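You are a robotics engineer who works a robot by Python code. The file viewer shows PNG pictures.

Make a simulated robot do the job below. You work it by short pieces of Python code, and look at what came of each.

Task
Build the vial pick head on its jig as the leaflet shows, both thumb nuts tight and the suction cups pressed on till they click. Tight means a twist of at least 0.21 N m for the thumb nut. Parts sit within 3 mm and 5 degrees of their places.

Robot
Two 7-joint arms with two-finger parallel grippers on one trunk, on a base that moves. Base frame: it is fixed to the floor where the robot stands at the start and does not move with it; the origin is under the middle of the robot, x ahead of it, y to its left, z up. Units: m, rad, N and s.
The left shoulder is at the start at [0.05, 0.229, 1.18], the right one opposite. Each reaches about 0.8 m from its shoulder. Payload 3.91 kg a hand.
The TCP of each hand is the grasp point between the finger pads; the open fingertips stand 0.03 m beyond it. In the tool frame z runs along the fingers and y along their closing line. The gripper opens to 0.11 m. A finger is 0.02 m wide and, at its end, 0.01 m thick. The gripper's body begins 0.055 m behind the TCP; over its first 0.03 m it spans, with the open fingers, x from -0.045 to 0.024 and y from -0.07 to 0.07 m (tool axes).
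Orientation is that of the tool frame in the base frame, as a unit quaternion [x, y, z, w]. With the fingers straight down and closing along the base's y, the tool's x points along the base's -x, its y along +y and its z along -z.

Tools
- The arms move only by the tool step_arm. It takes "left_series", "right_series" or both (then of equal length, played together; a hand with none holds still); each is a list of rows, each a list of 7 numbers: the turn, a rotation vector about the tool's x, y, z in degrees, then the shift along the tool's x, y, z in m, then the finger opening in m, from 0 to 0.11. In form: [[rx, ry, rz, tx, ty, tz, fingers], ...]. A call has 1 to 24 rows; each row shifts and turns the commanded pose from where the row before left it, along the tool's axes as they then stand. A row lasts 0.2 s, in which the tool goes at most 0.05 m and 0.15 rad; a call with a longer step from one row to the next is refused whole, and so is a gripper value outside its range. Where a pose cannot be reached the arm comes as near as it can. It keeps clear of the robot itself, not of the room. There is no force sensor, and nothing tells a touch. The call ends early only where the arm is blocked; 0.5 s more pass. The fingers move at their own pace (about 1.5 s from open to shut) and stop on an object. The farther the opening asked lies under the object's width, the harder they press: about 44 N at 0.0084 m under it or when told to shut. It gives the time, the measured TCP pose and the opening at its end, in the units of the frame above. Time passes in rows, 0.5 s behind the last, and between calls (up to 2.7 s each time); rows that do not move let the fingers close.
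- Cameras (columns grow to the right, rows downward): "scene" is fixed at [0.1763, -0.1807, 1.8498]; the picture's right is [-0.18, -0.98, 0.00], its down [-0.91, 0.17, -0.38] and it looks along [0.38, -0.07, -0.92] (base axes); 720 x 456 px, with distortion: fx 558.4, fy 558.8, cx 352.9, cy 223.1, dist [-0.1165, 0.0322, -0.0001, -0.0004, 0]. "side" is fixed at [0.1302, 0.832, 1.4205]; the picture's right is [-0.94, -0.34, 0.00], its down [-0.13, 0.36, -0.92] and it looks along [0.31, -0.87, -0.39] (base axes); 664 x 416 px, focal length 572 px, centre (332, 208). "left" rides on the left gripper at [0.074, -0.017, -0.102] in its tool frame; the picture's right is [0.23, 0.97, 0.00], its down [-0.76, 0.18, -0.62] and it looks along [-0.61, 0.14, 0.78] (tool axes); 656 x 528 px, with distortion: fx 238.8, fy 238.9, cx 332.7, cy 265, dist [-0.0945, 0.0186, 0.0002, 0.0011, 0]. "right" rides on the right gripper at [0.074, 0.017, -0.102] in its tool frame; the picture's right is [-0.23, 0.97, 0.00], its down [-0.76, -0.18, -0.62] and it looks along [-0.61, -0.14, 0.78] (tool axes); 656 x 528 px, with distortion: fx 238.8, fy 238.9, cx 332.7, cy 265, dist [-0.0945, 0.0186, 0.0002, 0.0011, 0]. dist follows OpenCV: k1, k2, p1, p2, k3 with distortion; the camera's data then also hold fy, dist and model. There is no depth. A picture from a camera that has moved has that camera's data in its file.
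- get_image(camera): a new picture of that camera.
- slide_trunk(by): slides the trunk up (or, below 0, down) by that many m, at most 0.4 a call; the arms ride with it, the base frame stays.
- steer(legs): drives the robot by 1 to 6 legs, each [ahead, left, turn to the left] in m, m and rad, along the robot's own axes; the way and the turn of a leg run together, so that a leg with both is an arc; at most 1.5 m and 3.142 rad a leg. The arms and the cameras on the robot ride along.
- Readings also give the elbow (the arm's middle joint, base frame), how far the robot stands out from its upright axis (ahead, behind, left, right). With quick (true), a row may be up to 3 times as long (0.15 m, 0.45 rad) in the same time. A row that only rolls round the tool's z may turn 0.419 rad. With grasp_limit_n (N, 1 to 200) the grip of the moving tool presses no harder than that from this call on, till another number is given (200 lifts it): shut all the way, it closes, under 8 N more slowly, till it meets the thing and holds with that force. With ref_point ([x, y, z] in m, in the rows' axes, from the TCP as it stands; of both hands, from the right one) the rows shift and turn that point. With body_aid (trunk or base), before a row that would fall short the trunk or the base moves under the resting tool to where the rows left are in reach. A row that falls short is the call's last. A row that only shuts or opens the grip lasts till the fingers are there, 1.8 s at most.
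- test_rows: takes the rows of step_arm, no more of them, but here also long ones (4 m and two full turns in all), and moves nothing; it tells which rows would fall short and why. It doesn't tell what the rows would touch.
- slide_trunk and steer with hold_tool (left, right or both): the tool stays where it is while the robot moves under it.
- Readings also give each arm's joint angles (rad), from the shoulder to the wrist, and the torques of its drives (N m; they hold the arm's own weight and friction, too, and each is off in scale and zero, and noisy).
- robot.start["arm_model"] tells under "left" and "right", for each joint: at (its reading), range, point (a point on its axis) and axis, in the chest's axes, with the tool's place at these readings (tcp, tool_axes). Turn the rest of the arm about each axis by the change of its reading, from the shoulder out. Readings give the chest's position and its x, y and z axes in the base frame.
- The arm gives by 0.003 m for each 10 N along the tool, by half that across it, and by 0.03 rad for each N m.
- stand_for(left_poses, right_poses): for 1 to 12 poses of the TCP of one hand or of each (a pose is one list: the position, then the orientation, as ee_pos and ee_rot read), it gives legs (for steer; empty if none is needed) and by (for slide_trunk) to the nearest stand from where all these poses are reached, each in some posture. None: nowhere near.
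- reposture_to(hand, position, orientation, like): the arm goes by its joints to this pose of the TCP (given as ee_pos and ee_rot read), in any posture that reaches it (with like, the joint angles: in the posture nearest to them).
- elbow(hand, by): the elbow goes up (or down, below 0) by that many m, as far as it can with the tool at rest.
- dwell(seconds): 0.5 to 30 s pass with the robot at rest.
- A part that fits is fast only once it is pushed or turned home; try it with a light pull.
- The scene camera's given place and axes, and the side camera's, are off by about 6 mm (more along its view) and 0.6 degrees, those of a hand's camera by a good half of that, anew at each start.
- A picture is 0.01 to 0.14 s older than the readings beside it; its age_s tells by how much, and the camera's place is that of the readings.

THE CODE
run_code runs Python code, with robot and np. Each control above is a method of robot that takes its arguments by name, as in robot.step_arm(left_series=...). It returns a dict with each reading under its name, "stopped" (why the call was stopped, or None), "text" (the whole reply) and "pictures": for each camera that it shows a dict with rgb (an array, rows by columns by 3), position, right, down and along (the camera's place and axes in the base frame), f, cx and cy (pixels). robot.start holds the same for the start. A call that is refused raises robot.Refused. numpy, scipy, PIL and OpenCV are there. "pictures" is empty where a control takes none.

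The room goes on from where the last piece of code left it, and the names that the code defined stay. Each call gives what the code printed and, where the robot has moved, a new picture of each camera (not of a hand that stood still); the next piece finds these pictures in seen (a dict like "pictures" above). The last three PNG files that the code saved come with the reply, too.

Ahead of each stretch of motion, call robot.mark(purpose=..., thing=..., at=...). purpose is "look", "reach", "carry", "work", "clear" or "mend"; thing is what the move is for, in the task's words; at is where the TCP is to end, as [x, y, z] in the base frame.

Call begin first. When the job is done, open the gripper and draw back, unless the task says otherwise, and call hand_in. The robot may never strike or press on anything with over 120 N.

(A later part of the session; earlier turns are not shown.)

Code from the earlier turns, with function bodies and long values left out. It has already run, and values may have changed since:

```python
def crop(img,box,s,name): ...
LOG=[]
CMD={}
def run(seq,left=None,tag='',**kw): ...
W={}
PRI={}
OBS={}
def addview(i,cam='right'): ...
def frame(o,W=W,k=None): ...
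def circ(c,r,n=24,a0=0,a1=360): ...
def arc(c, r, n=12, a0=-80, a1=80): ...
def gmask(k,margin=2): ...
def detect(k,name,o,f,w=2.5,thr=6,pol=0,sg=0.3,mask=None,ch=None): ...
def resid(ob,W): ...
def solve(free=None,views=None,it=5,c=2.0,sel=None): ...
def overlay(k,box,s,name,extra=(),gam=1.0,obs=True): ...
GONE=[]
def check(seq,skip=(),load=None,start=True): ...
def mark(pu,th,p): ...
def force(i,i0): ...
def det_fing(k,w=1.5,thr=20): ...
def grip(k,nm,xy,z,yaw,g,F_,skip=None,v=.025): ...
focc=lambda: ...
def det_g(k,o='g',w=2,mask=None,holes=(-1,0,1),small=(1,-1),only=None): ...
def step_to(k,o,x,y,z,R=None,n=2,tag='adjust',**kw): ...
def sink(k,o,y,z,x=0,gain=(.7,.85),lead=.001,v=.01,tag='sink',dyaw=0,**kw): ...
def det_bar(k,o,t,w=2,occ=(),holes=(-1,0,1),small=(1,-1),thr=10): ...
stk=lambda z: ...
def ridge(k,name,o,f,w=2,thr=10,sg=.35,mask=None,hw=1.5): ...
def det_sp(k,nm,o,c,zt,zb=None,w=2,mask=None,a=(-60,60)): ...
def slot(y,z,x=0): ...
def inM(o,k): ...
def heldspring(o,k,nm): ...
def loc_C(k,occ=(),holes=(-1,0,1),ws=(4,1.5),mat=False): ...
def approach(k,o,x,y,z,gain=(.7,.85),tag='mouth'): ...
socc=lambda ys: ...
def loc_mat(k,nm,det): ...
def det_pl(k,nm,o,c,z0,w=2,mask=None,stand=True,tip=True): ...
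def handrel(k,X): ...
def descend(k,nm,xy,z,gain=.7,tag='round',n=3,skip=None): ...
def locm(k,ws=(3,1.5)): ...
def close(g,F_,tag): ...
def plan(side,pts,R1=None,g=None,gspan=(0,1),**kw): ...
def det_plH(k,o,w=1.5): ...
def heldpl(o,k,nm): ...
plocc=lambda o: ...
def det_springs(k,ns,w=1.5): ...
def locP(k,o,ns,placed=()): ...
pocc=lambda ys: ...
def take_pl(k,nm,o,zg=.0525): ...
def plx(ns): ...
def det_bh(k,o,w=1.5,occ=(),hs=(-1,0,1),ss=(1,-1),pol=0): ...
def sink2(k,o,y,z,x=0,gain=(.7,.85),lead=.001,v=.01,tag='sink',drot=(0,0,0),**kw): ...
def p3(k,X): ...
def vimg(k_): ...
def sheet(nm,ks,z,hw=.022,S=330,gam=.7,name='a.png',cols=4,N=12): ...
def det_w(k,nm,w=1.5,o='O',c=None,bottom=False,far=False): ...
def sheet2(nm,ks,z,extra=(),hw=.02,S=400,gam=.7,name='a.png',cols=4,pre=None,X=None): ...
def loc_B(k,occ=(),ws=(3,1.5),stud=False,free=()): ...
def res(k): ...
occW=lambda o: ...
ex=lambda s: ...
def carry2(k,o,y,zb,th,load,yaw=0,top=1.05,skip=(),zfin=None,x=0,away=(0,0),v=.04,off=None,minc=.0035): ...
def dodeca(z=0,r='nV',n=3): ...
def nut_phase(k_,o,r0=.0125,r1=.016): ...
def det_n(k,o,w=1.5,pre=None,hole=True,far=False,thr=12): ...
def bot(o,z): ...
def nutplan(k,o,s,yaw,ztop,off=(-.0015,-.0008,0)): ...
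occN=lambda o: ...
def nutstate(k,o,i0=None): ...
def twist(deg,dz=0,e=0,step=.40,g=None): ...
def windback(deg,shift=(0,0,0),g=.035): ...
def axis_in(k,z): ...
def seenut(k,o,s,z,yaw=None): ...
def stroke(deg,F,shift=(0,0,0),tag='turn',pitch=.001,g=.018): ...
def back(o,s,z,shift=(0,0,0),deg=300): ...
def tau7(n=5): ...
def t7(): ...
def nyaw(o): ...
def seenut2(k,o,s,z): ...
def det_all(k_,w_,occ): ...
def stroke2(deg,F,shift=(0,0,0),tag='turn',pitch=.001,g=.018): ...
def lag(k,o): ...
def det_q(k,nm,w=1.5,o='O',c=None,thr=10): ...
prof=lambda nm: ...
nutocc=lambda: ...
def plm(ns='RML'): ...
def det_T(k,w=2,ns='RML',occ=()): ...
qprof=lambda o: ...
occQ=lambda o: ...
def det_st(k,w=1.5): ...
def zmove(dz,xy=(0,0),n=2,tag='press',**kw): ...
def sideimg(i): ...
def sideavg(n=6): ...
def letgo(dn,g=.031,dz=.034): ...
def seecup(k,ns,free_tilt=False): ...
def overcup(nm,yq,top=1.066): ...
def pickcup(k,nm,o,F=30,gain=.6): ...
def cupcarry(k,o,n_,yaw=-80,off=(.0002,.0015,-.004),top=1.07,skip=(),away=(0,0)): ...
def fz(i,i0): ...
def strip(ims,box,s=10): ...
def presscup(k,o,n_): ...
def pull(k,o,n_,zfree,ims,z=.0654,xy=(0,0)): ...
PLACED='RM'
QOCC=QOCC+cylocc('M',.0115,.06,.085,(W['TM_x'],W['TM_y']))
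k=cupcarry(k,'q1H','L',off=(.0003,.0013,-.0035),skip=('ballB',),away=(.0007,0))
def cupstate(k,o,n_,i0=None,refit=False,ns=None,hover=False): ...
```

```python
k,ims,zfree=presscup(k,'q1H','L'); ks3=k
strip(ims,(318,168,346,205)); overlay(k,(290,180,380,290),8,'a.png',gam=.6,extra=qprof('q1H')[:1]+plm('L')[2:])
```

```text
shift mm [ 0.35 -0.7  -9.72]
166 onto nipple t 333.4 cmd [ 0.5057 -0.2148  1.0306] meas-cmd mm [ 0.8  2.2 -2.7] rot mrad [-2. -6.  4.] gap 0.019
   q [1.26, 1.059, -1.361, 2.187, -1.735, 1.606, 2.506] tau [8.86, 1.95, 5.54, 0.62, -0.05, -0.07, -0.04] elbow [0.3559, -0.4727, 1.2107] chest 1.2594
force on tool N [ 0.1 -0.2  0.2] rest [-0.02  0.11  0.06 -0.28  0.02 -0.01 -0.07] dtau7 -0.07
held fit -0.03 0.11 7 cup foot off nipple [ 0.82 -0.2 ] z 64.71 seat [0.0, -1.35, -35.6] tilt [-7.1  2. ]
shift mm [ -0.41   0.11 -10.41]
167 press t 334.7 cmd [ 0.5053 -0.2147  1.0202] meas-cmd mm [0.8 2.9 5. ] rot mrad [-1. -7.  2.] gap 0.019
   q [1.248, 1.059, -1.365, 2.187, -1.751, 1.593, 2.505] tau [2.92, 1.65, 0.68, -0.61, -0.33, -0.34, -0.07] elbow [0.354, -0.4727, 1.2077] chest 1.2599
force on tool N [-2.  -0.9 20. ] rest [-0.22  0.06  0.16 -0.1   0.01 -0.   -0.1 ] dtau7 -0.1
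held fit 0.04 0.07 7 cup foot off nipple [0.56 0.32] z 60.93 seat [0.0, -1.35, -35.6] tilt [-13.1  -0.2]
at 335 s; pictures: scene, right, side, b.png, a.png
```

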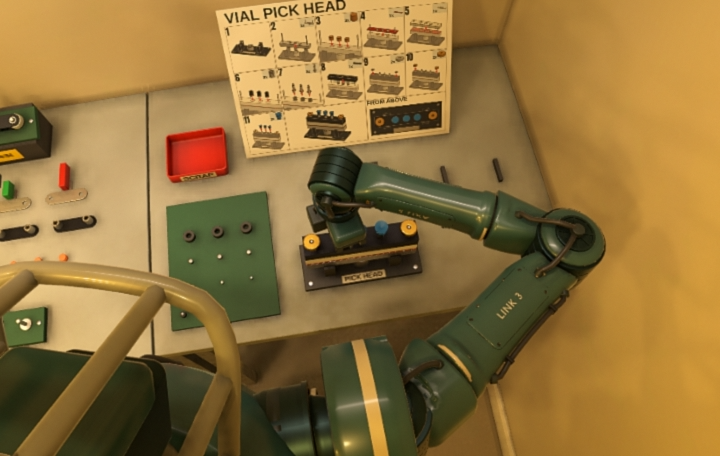

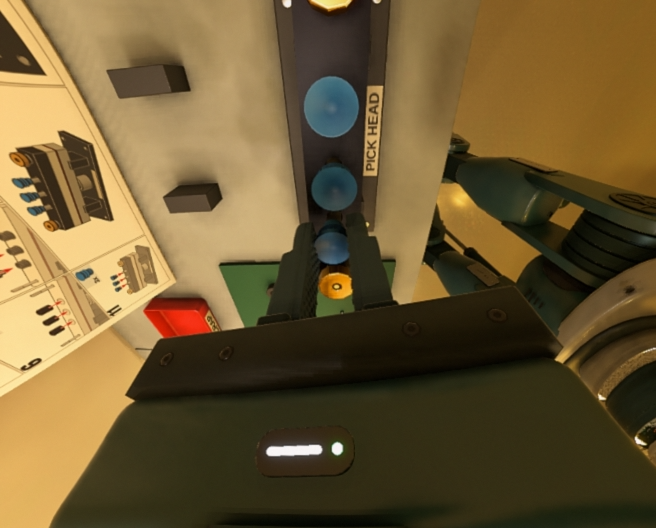

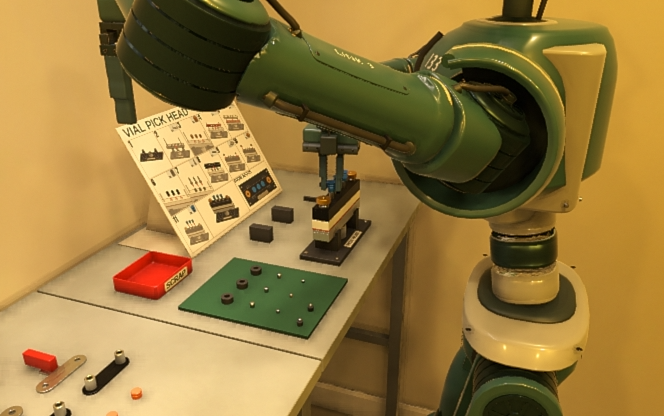

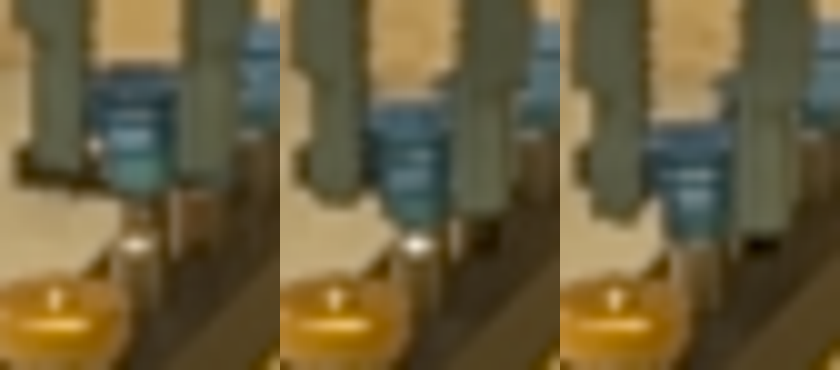

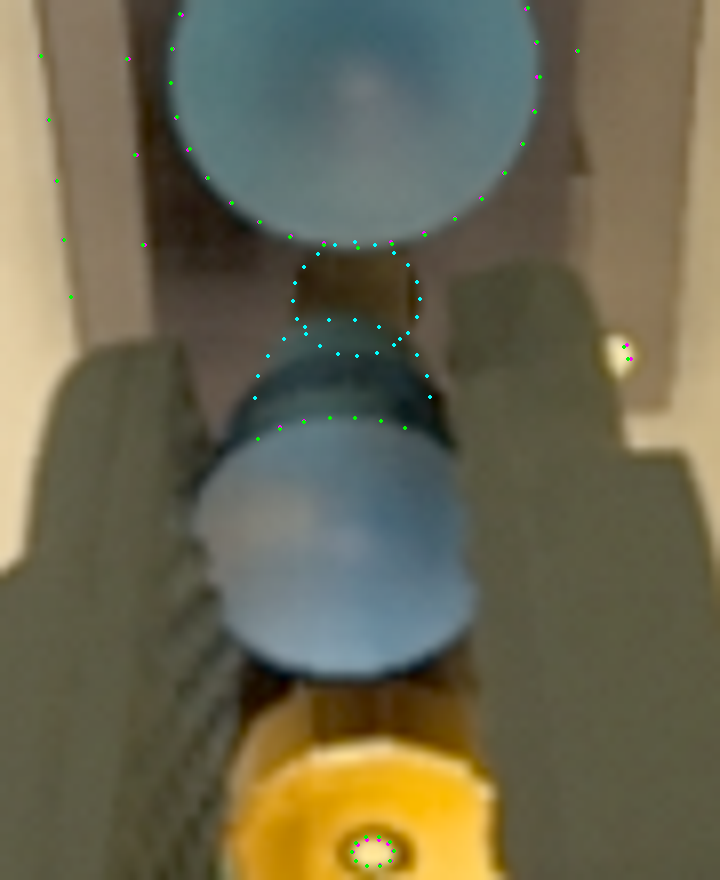

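```python
k=pull(k,'q1H','L',zfree,ims,z=.0653); ks4=k
strip(ims,(318,168,346,205))
```

```text
168 light pull t 335.6 cmd [ 0.5053 -0.2147  1.0312] meas-cmd mm [ 0.4  2.6 -4. ] rot mrad [ 0. -3.  4.] gap 0.019
   q [1.253, 1.065, -1.358, 2.19, -1.738, 1.602, 2.503] tau [10.06, 2.52, 6.73, 0.55, -0.12, 0.23, -0.07] elbow [0.3535, -0.4723, 1.2069] chest 1.2575
force on tool N [ 0.4  1.4 -4.4] rest [-0.16  0.09  0.17 -0.38  0.03 -0.   -0.1 ] dtau7 -0.1
held fit 0.0 0.1 7 cup foot off nipple [-0.07 -0.99] z 63.01 seat [0.0, -1.35, -35.6] tilt [-7.7  0.3]
at 336 s; pictures: scene, side, b.png
```

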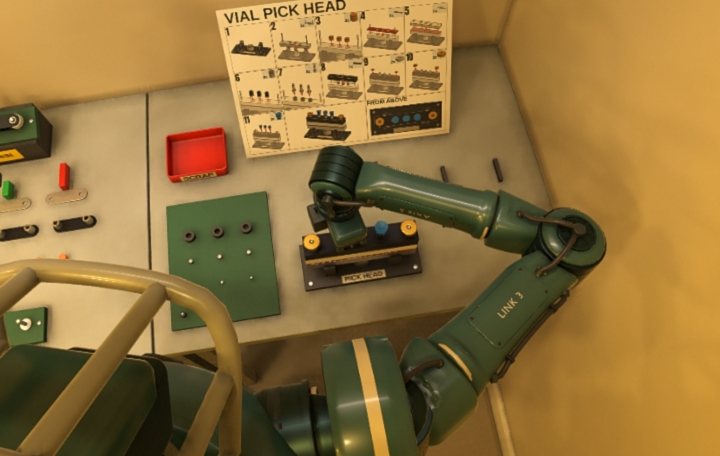

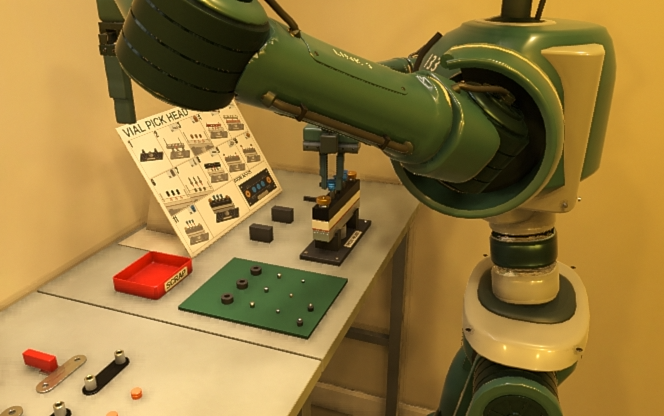

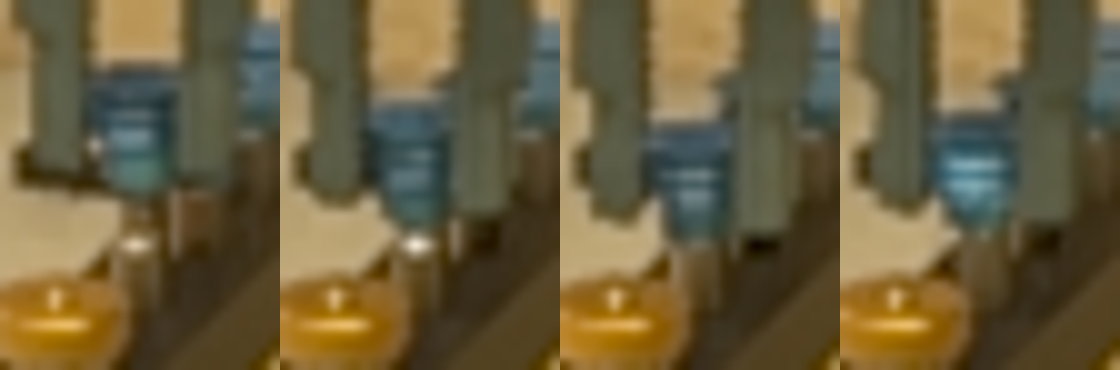

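```python
p0,R0,g0=CMD['right']; p1=p0+[0,0,-.004]; pe=p1+[0,0,.10]
mark('clear','suction cup',pe)
seq=[(p1,R0,g0),(p1,R0,.031)]
for dz,g in ((.004,.031),(.012,.031),(.024,.031),(.038,.031),(.054,.04),(.070,.052),(.084,.064),(.095,.074),(.10,.08)):
    seq.append((p1+[0,0,dz],R0,g))
print(check(seq))
run(seq,tag='off cup, draw back')
k=addview(len(LOG)-1); print(k)
```

```text
rows 11 nearest: [('PL', 0.3, 0), ('PM', 10.9, 3), ('PR', 94.2, 0)]
0.0003257311273655661
169 off cup, draw back t 338.2 cmd [ 0.5053 -0.2147  1.1272] meas-cmd mm [ 1.1  1.9 -2.7] rot mrad [6. 0. 2.] gap 0.0797
   q [1.457, 1.047, -1.237, 2.18, -1.482, 1.792, 2.532] tau [9.31, -0.2, 5.42, -0.63, 0.01, 0.06, -0.03] elbow [0.3643, -0.4712, 1.248] chest 1.2579
right169
at 338 s; pictures: scene, right, side
```

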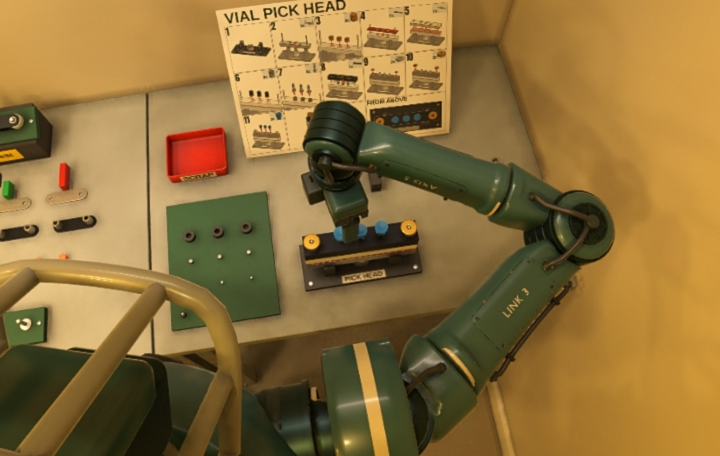

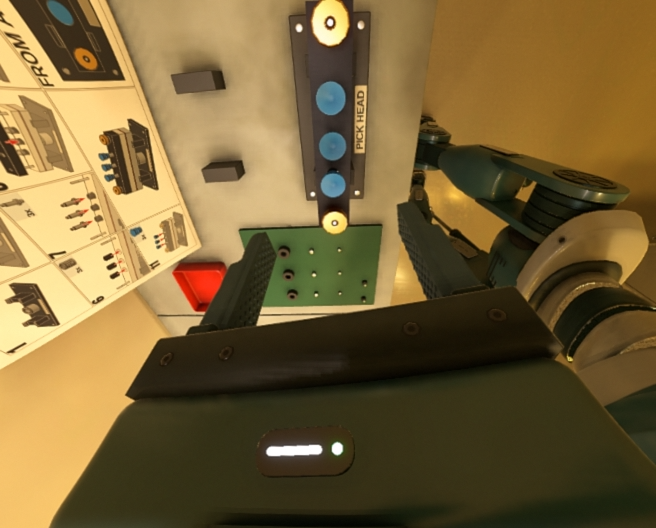

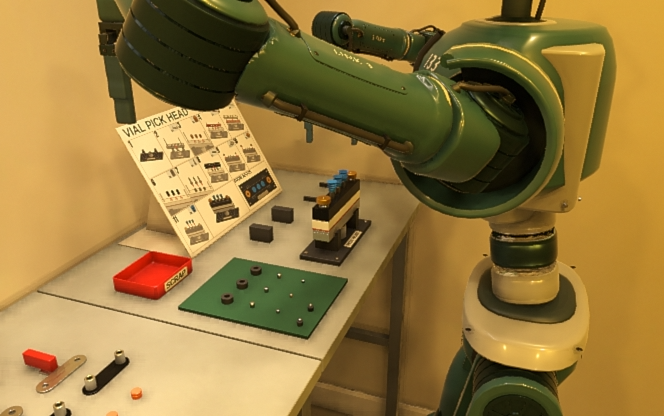

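```python
PLACED='RML'
try:
    seecup(k,'RML')
except Exception as e:
    print('seecup',repr(e))
try:
    overlay(k,(270,0,400,250),4,'a.png',gam=.6)
except Exception as e:
    print('overlay',repr(e))
crop(sideavg(3).astype(np.uint8),(295,150,385,275),8,'b.png')
im=robot.get_image(camera='scene')['pictures']['scene']['rgb']
crop(im,(280,190,440,305),6,'c.png')
print({a:round(float(W['M_'+a]),4) for a in 'xyz'}, [ (kk,round(float(v),4)) for kk,v in W.items() if kk.startswith('M_')])
```

```text
QR rim in M mm [0.93, -34.47, 85.67] rms 0.08 32
QM rim in M mm [0.3, -0.18, 86.0] rms 0.09 32
QL rim in M mm [0.61, 33.04, 85.64] rms 0.1 32
{'x': -0.0005, 'y': 0.0002, 'z': 0.0578} [('M_x', -0.0005), ('M_y', 0.0002), ('M_z', 0.0578), ('M_yaw', -0.0109), ('M_rx', -0.0004), ('M_ry', -0.0017)]
at 338 s; pictures: a.png, b.png, c.png
```

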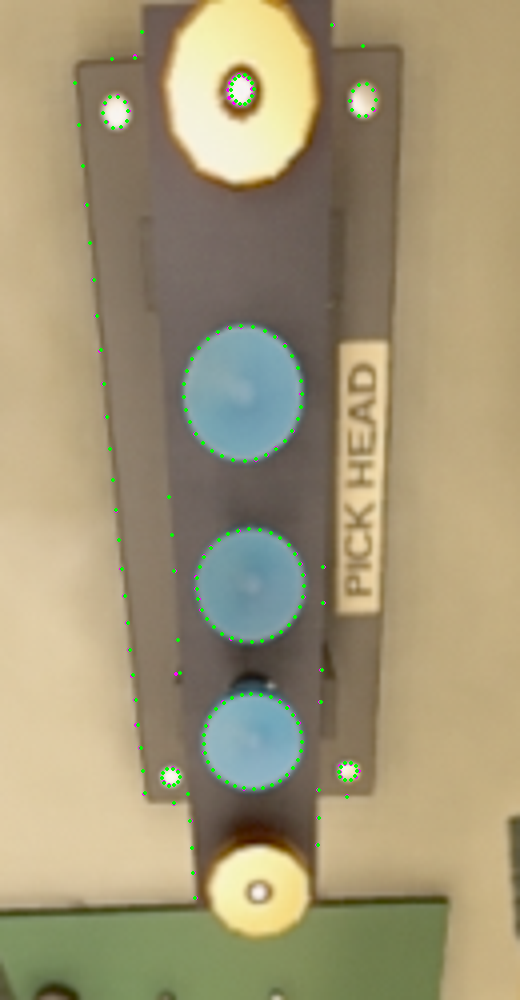

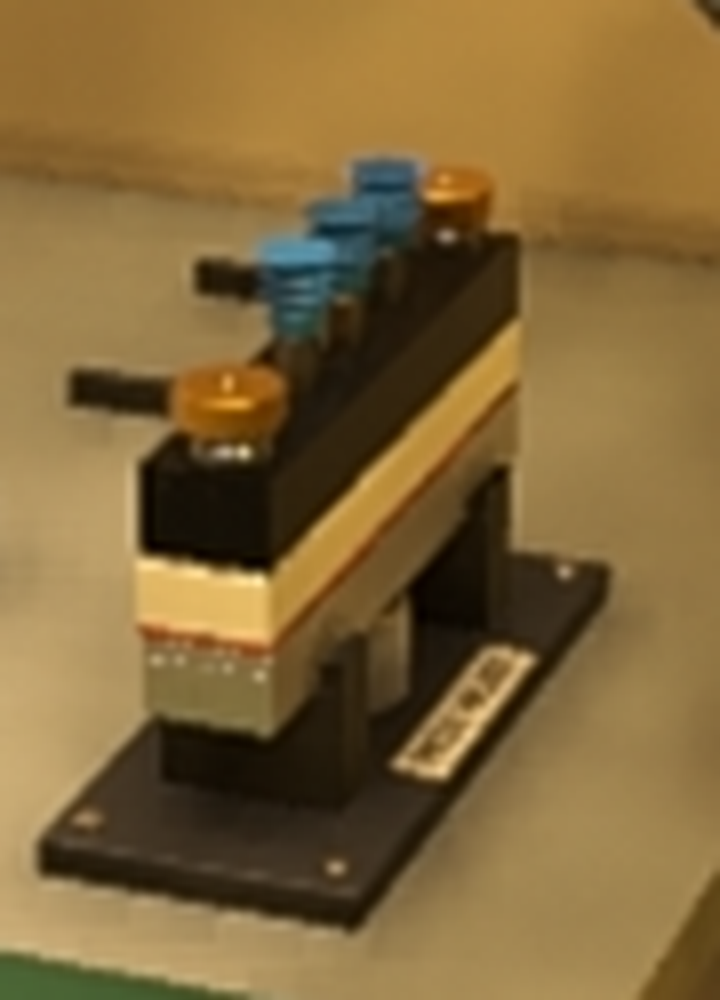

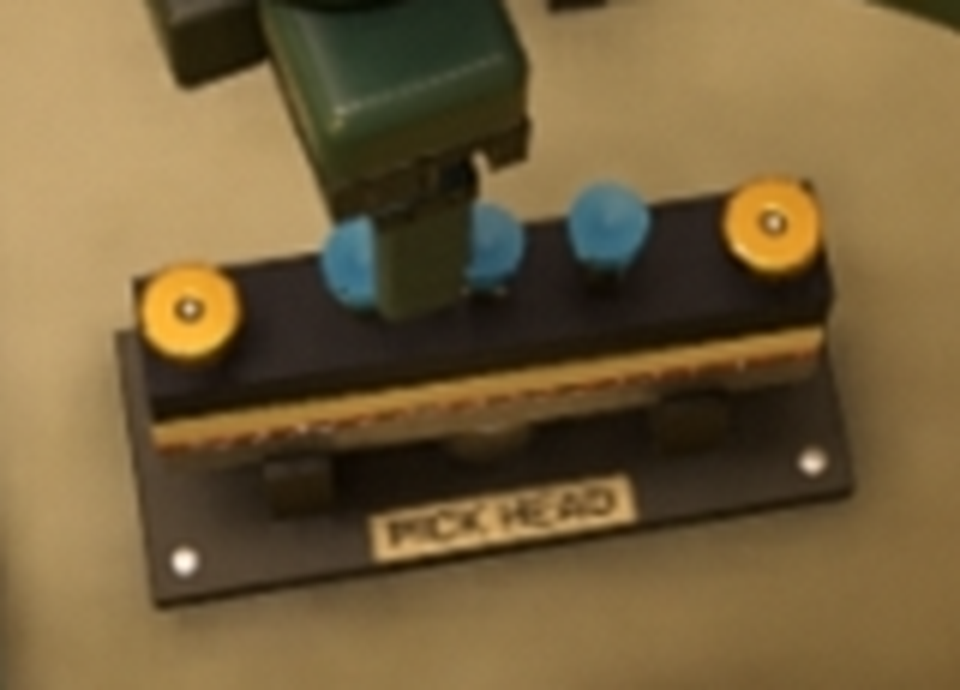

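```python
from PIL import Image
s0=robot.start['pictures']
sc=robot.get_image(camera='scene')['pictures']['scene']['rgb']
sd=robot.get_image(camera='side')['pictures']['side']['rgb']
Image.fromarray(np.vstack([s0['scene']['rgb'],sc]).astype(np.uint8)).resize((1080,1368),Image.LANCZOS).save('a.png')
Image.fromarray(np.vstack([s0['side']['rgb'],sd]).astype(np.uint8)).resize((996,1248),Image.LANCZOS).save('b.png')
r=robot.get_image(camera='right')['pictures']['right']['rgb']
Image.fromarray(np.rot90(r[0:330,0:400],-1).copy()).resize((990,1200),Image.LANCZOS).save('c.png')
```

```text
at 338 s; pictures: a.png, b.png, c.png
```

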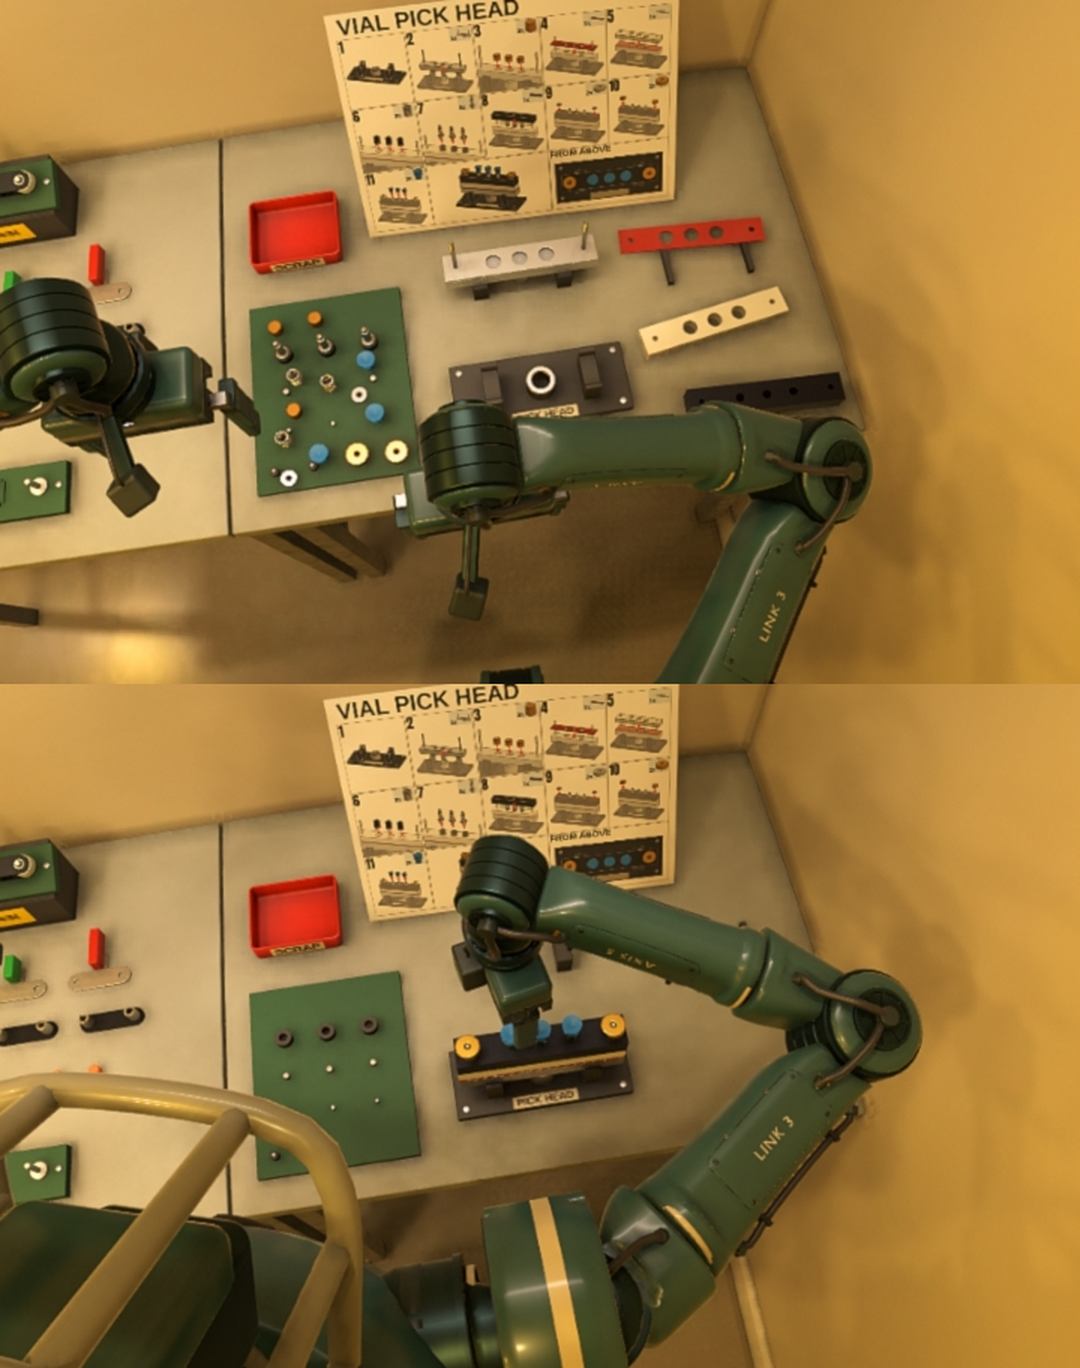

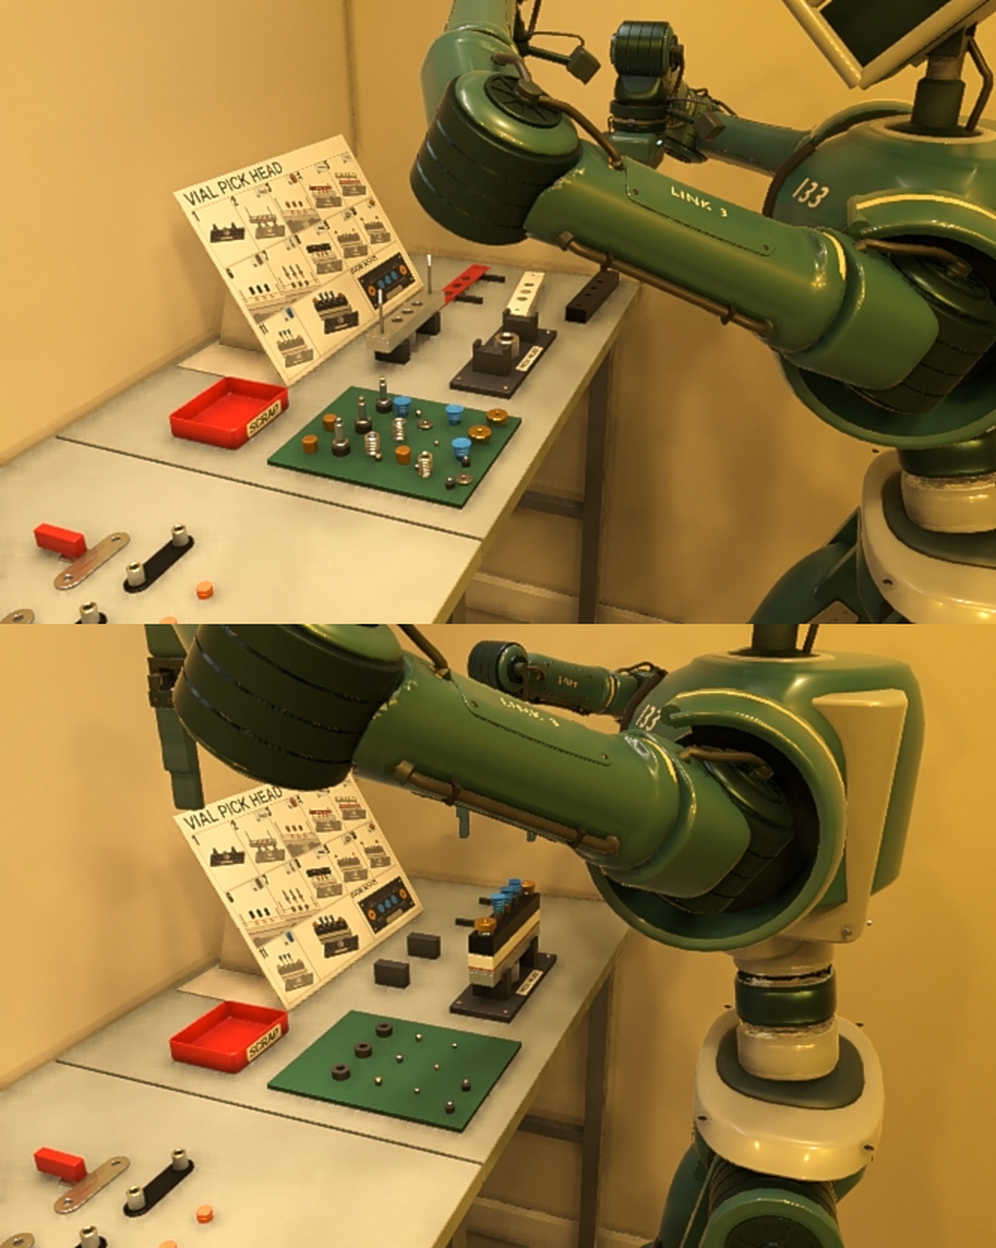

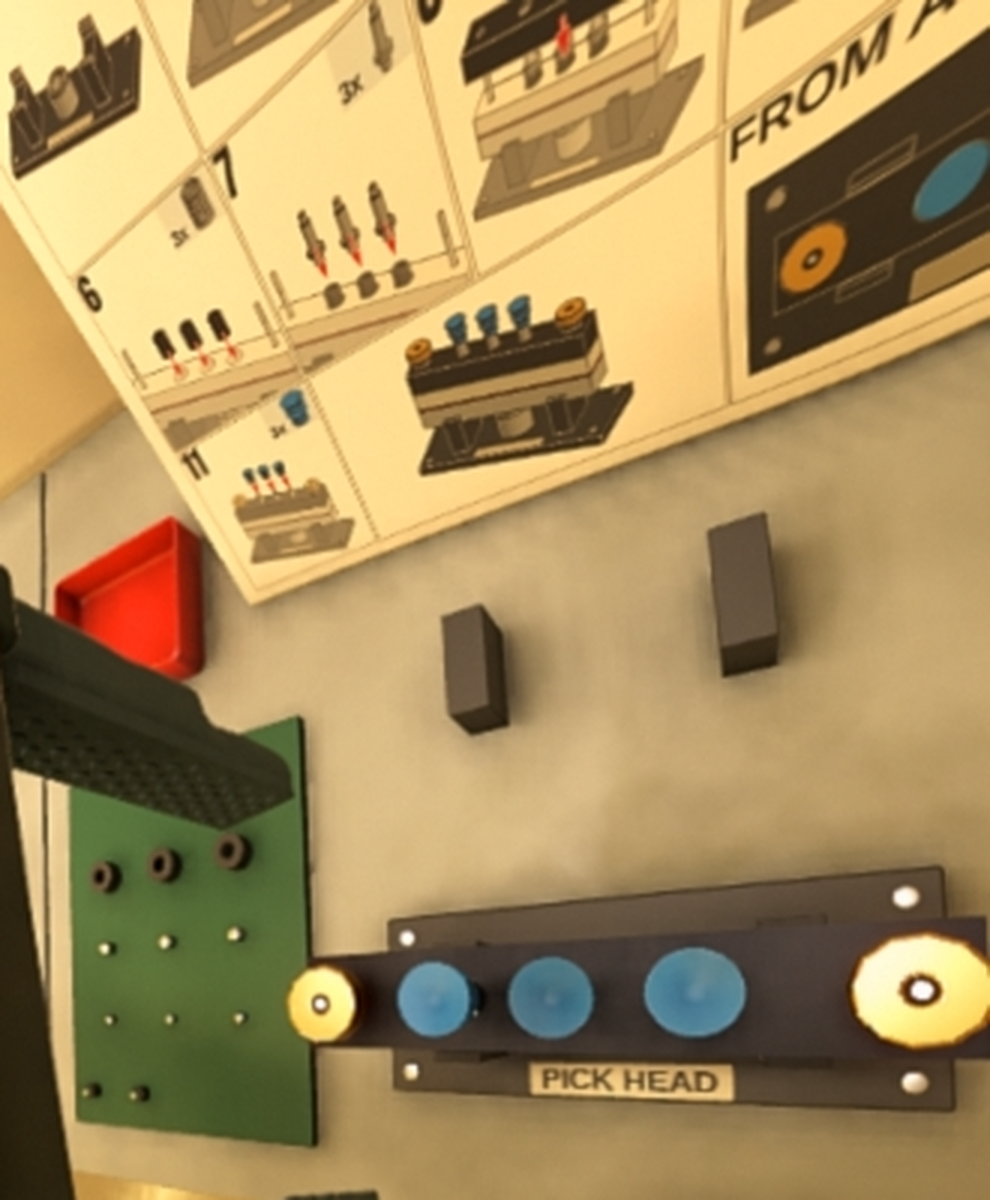

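Request:
hand_in()

```text
Handed in.
```

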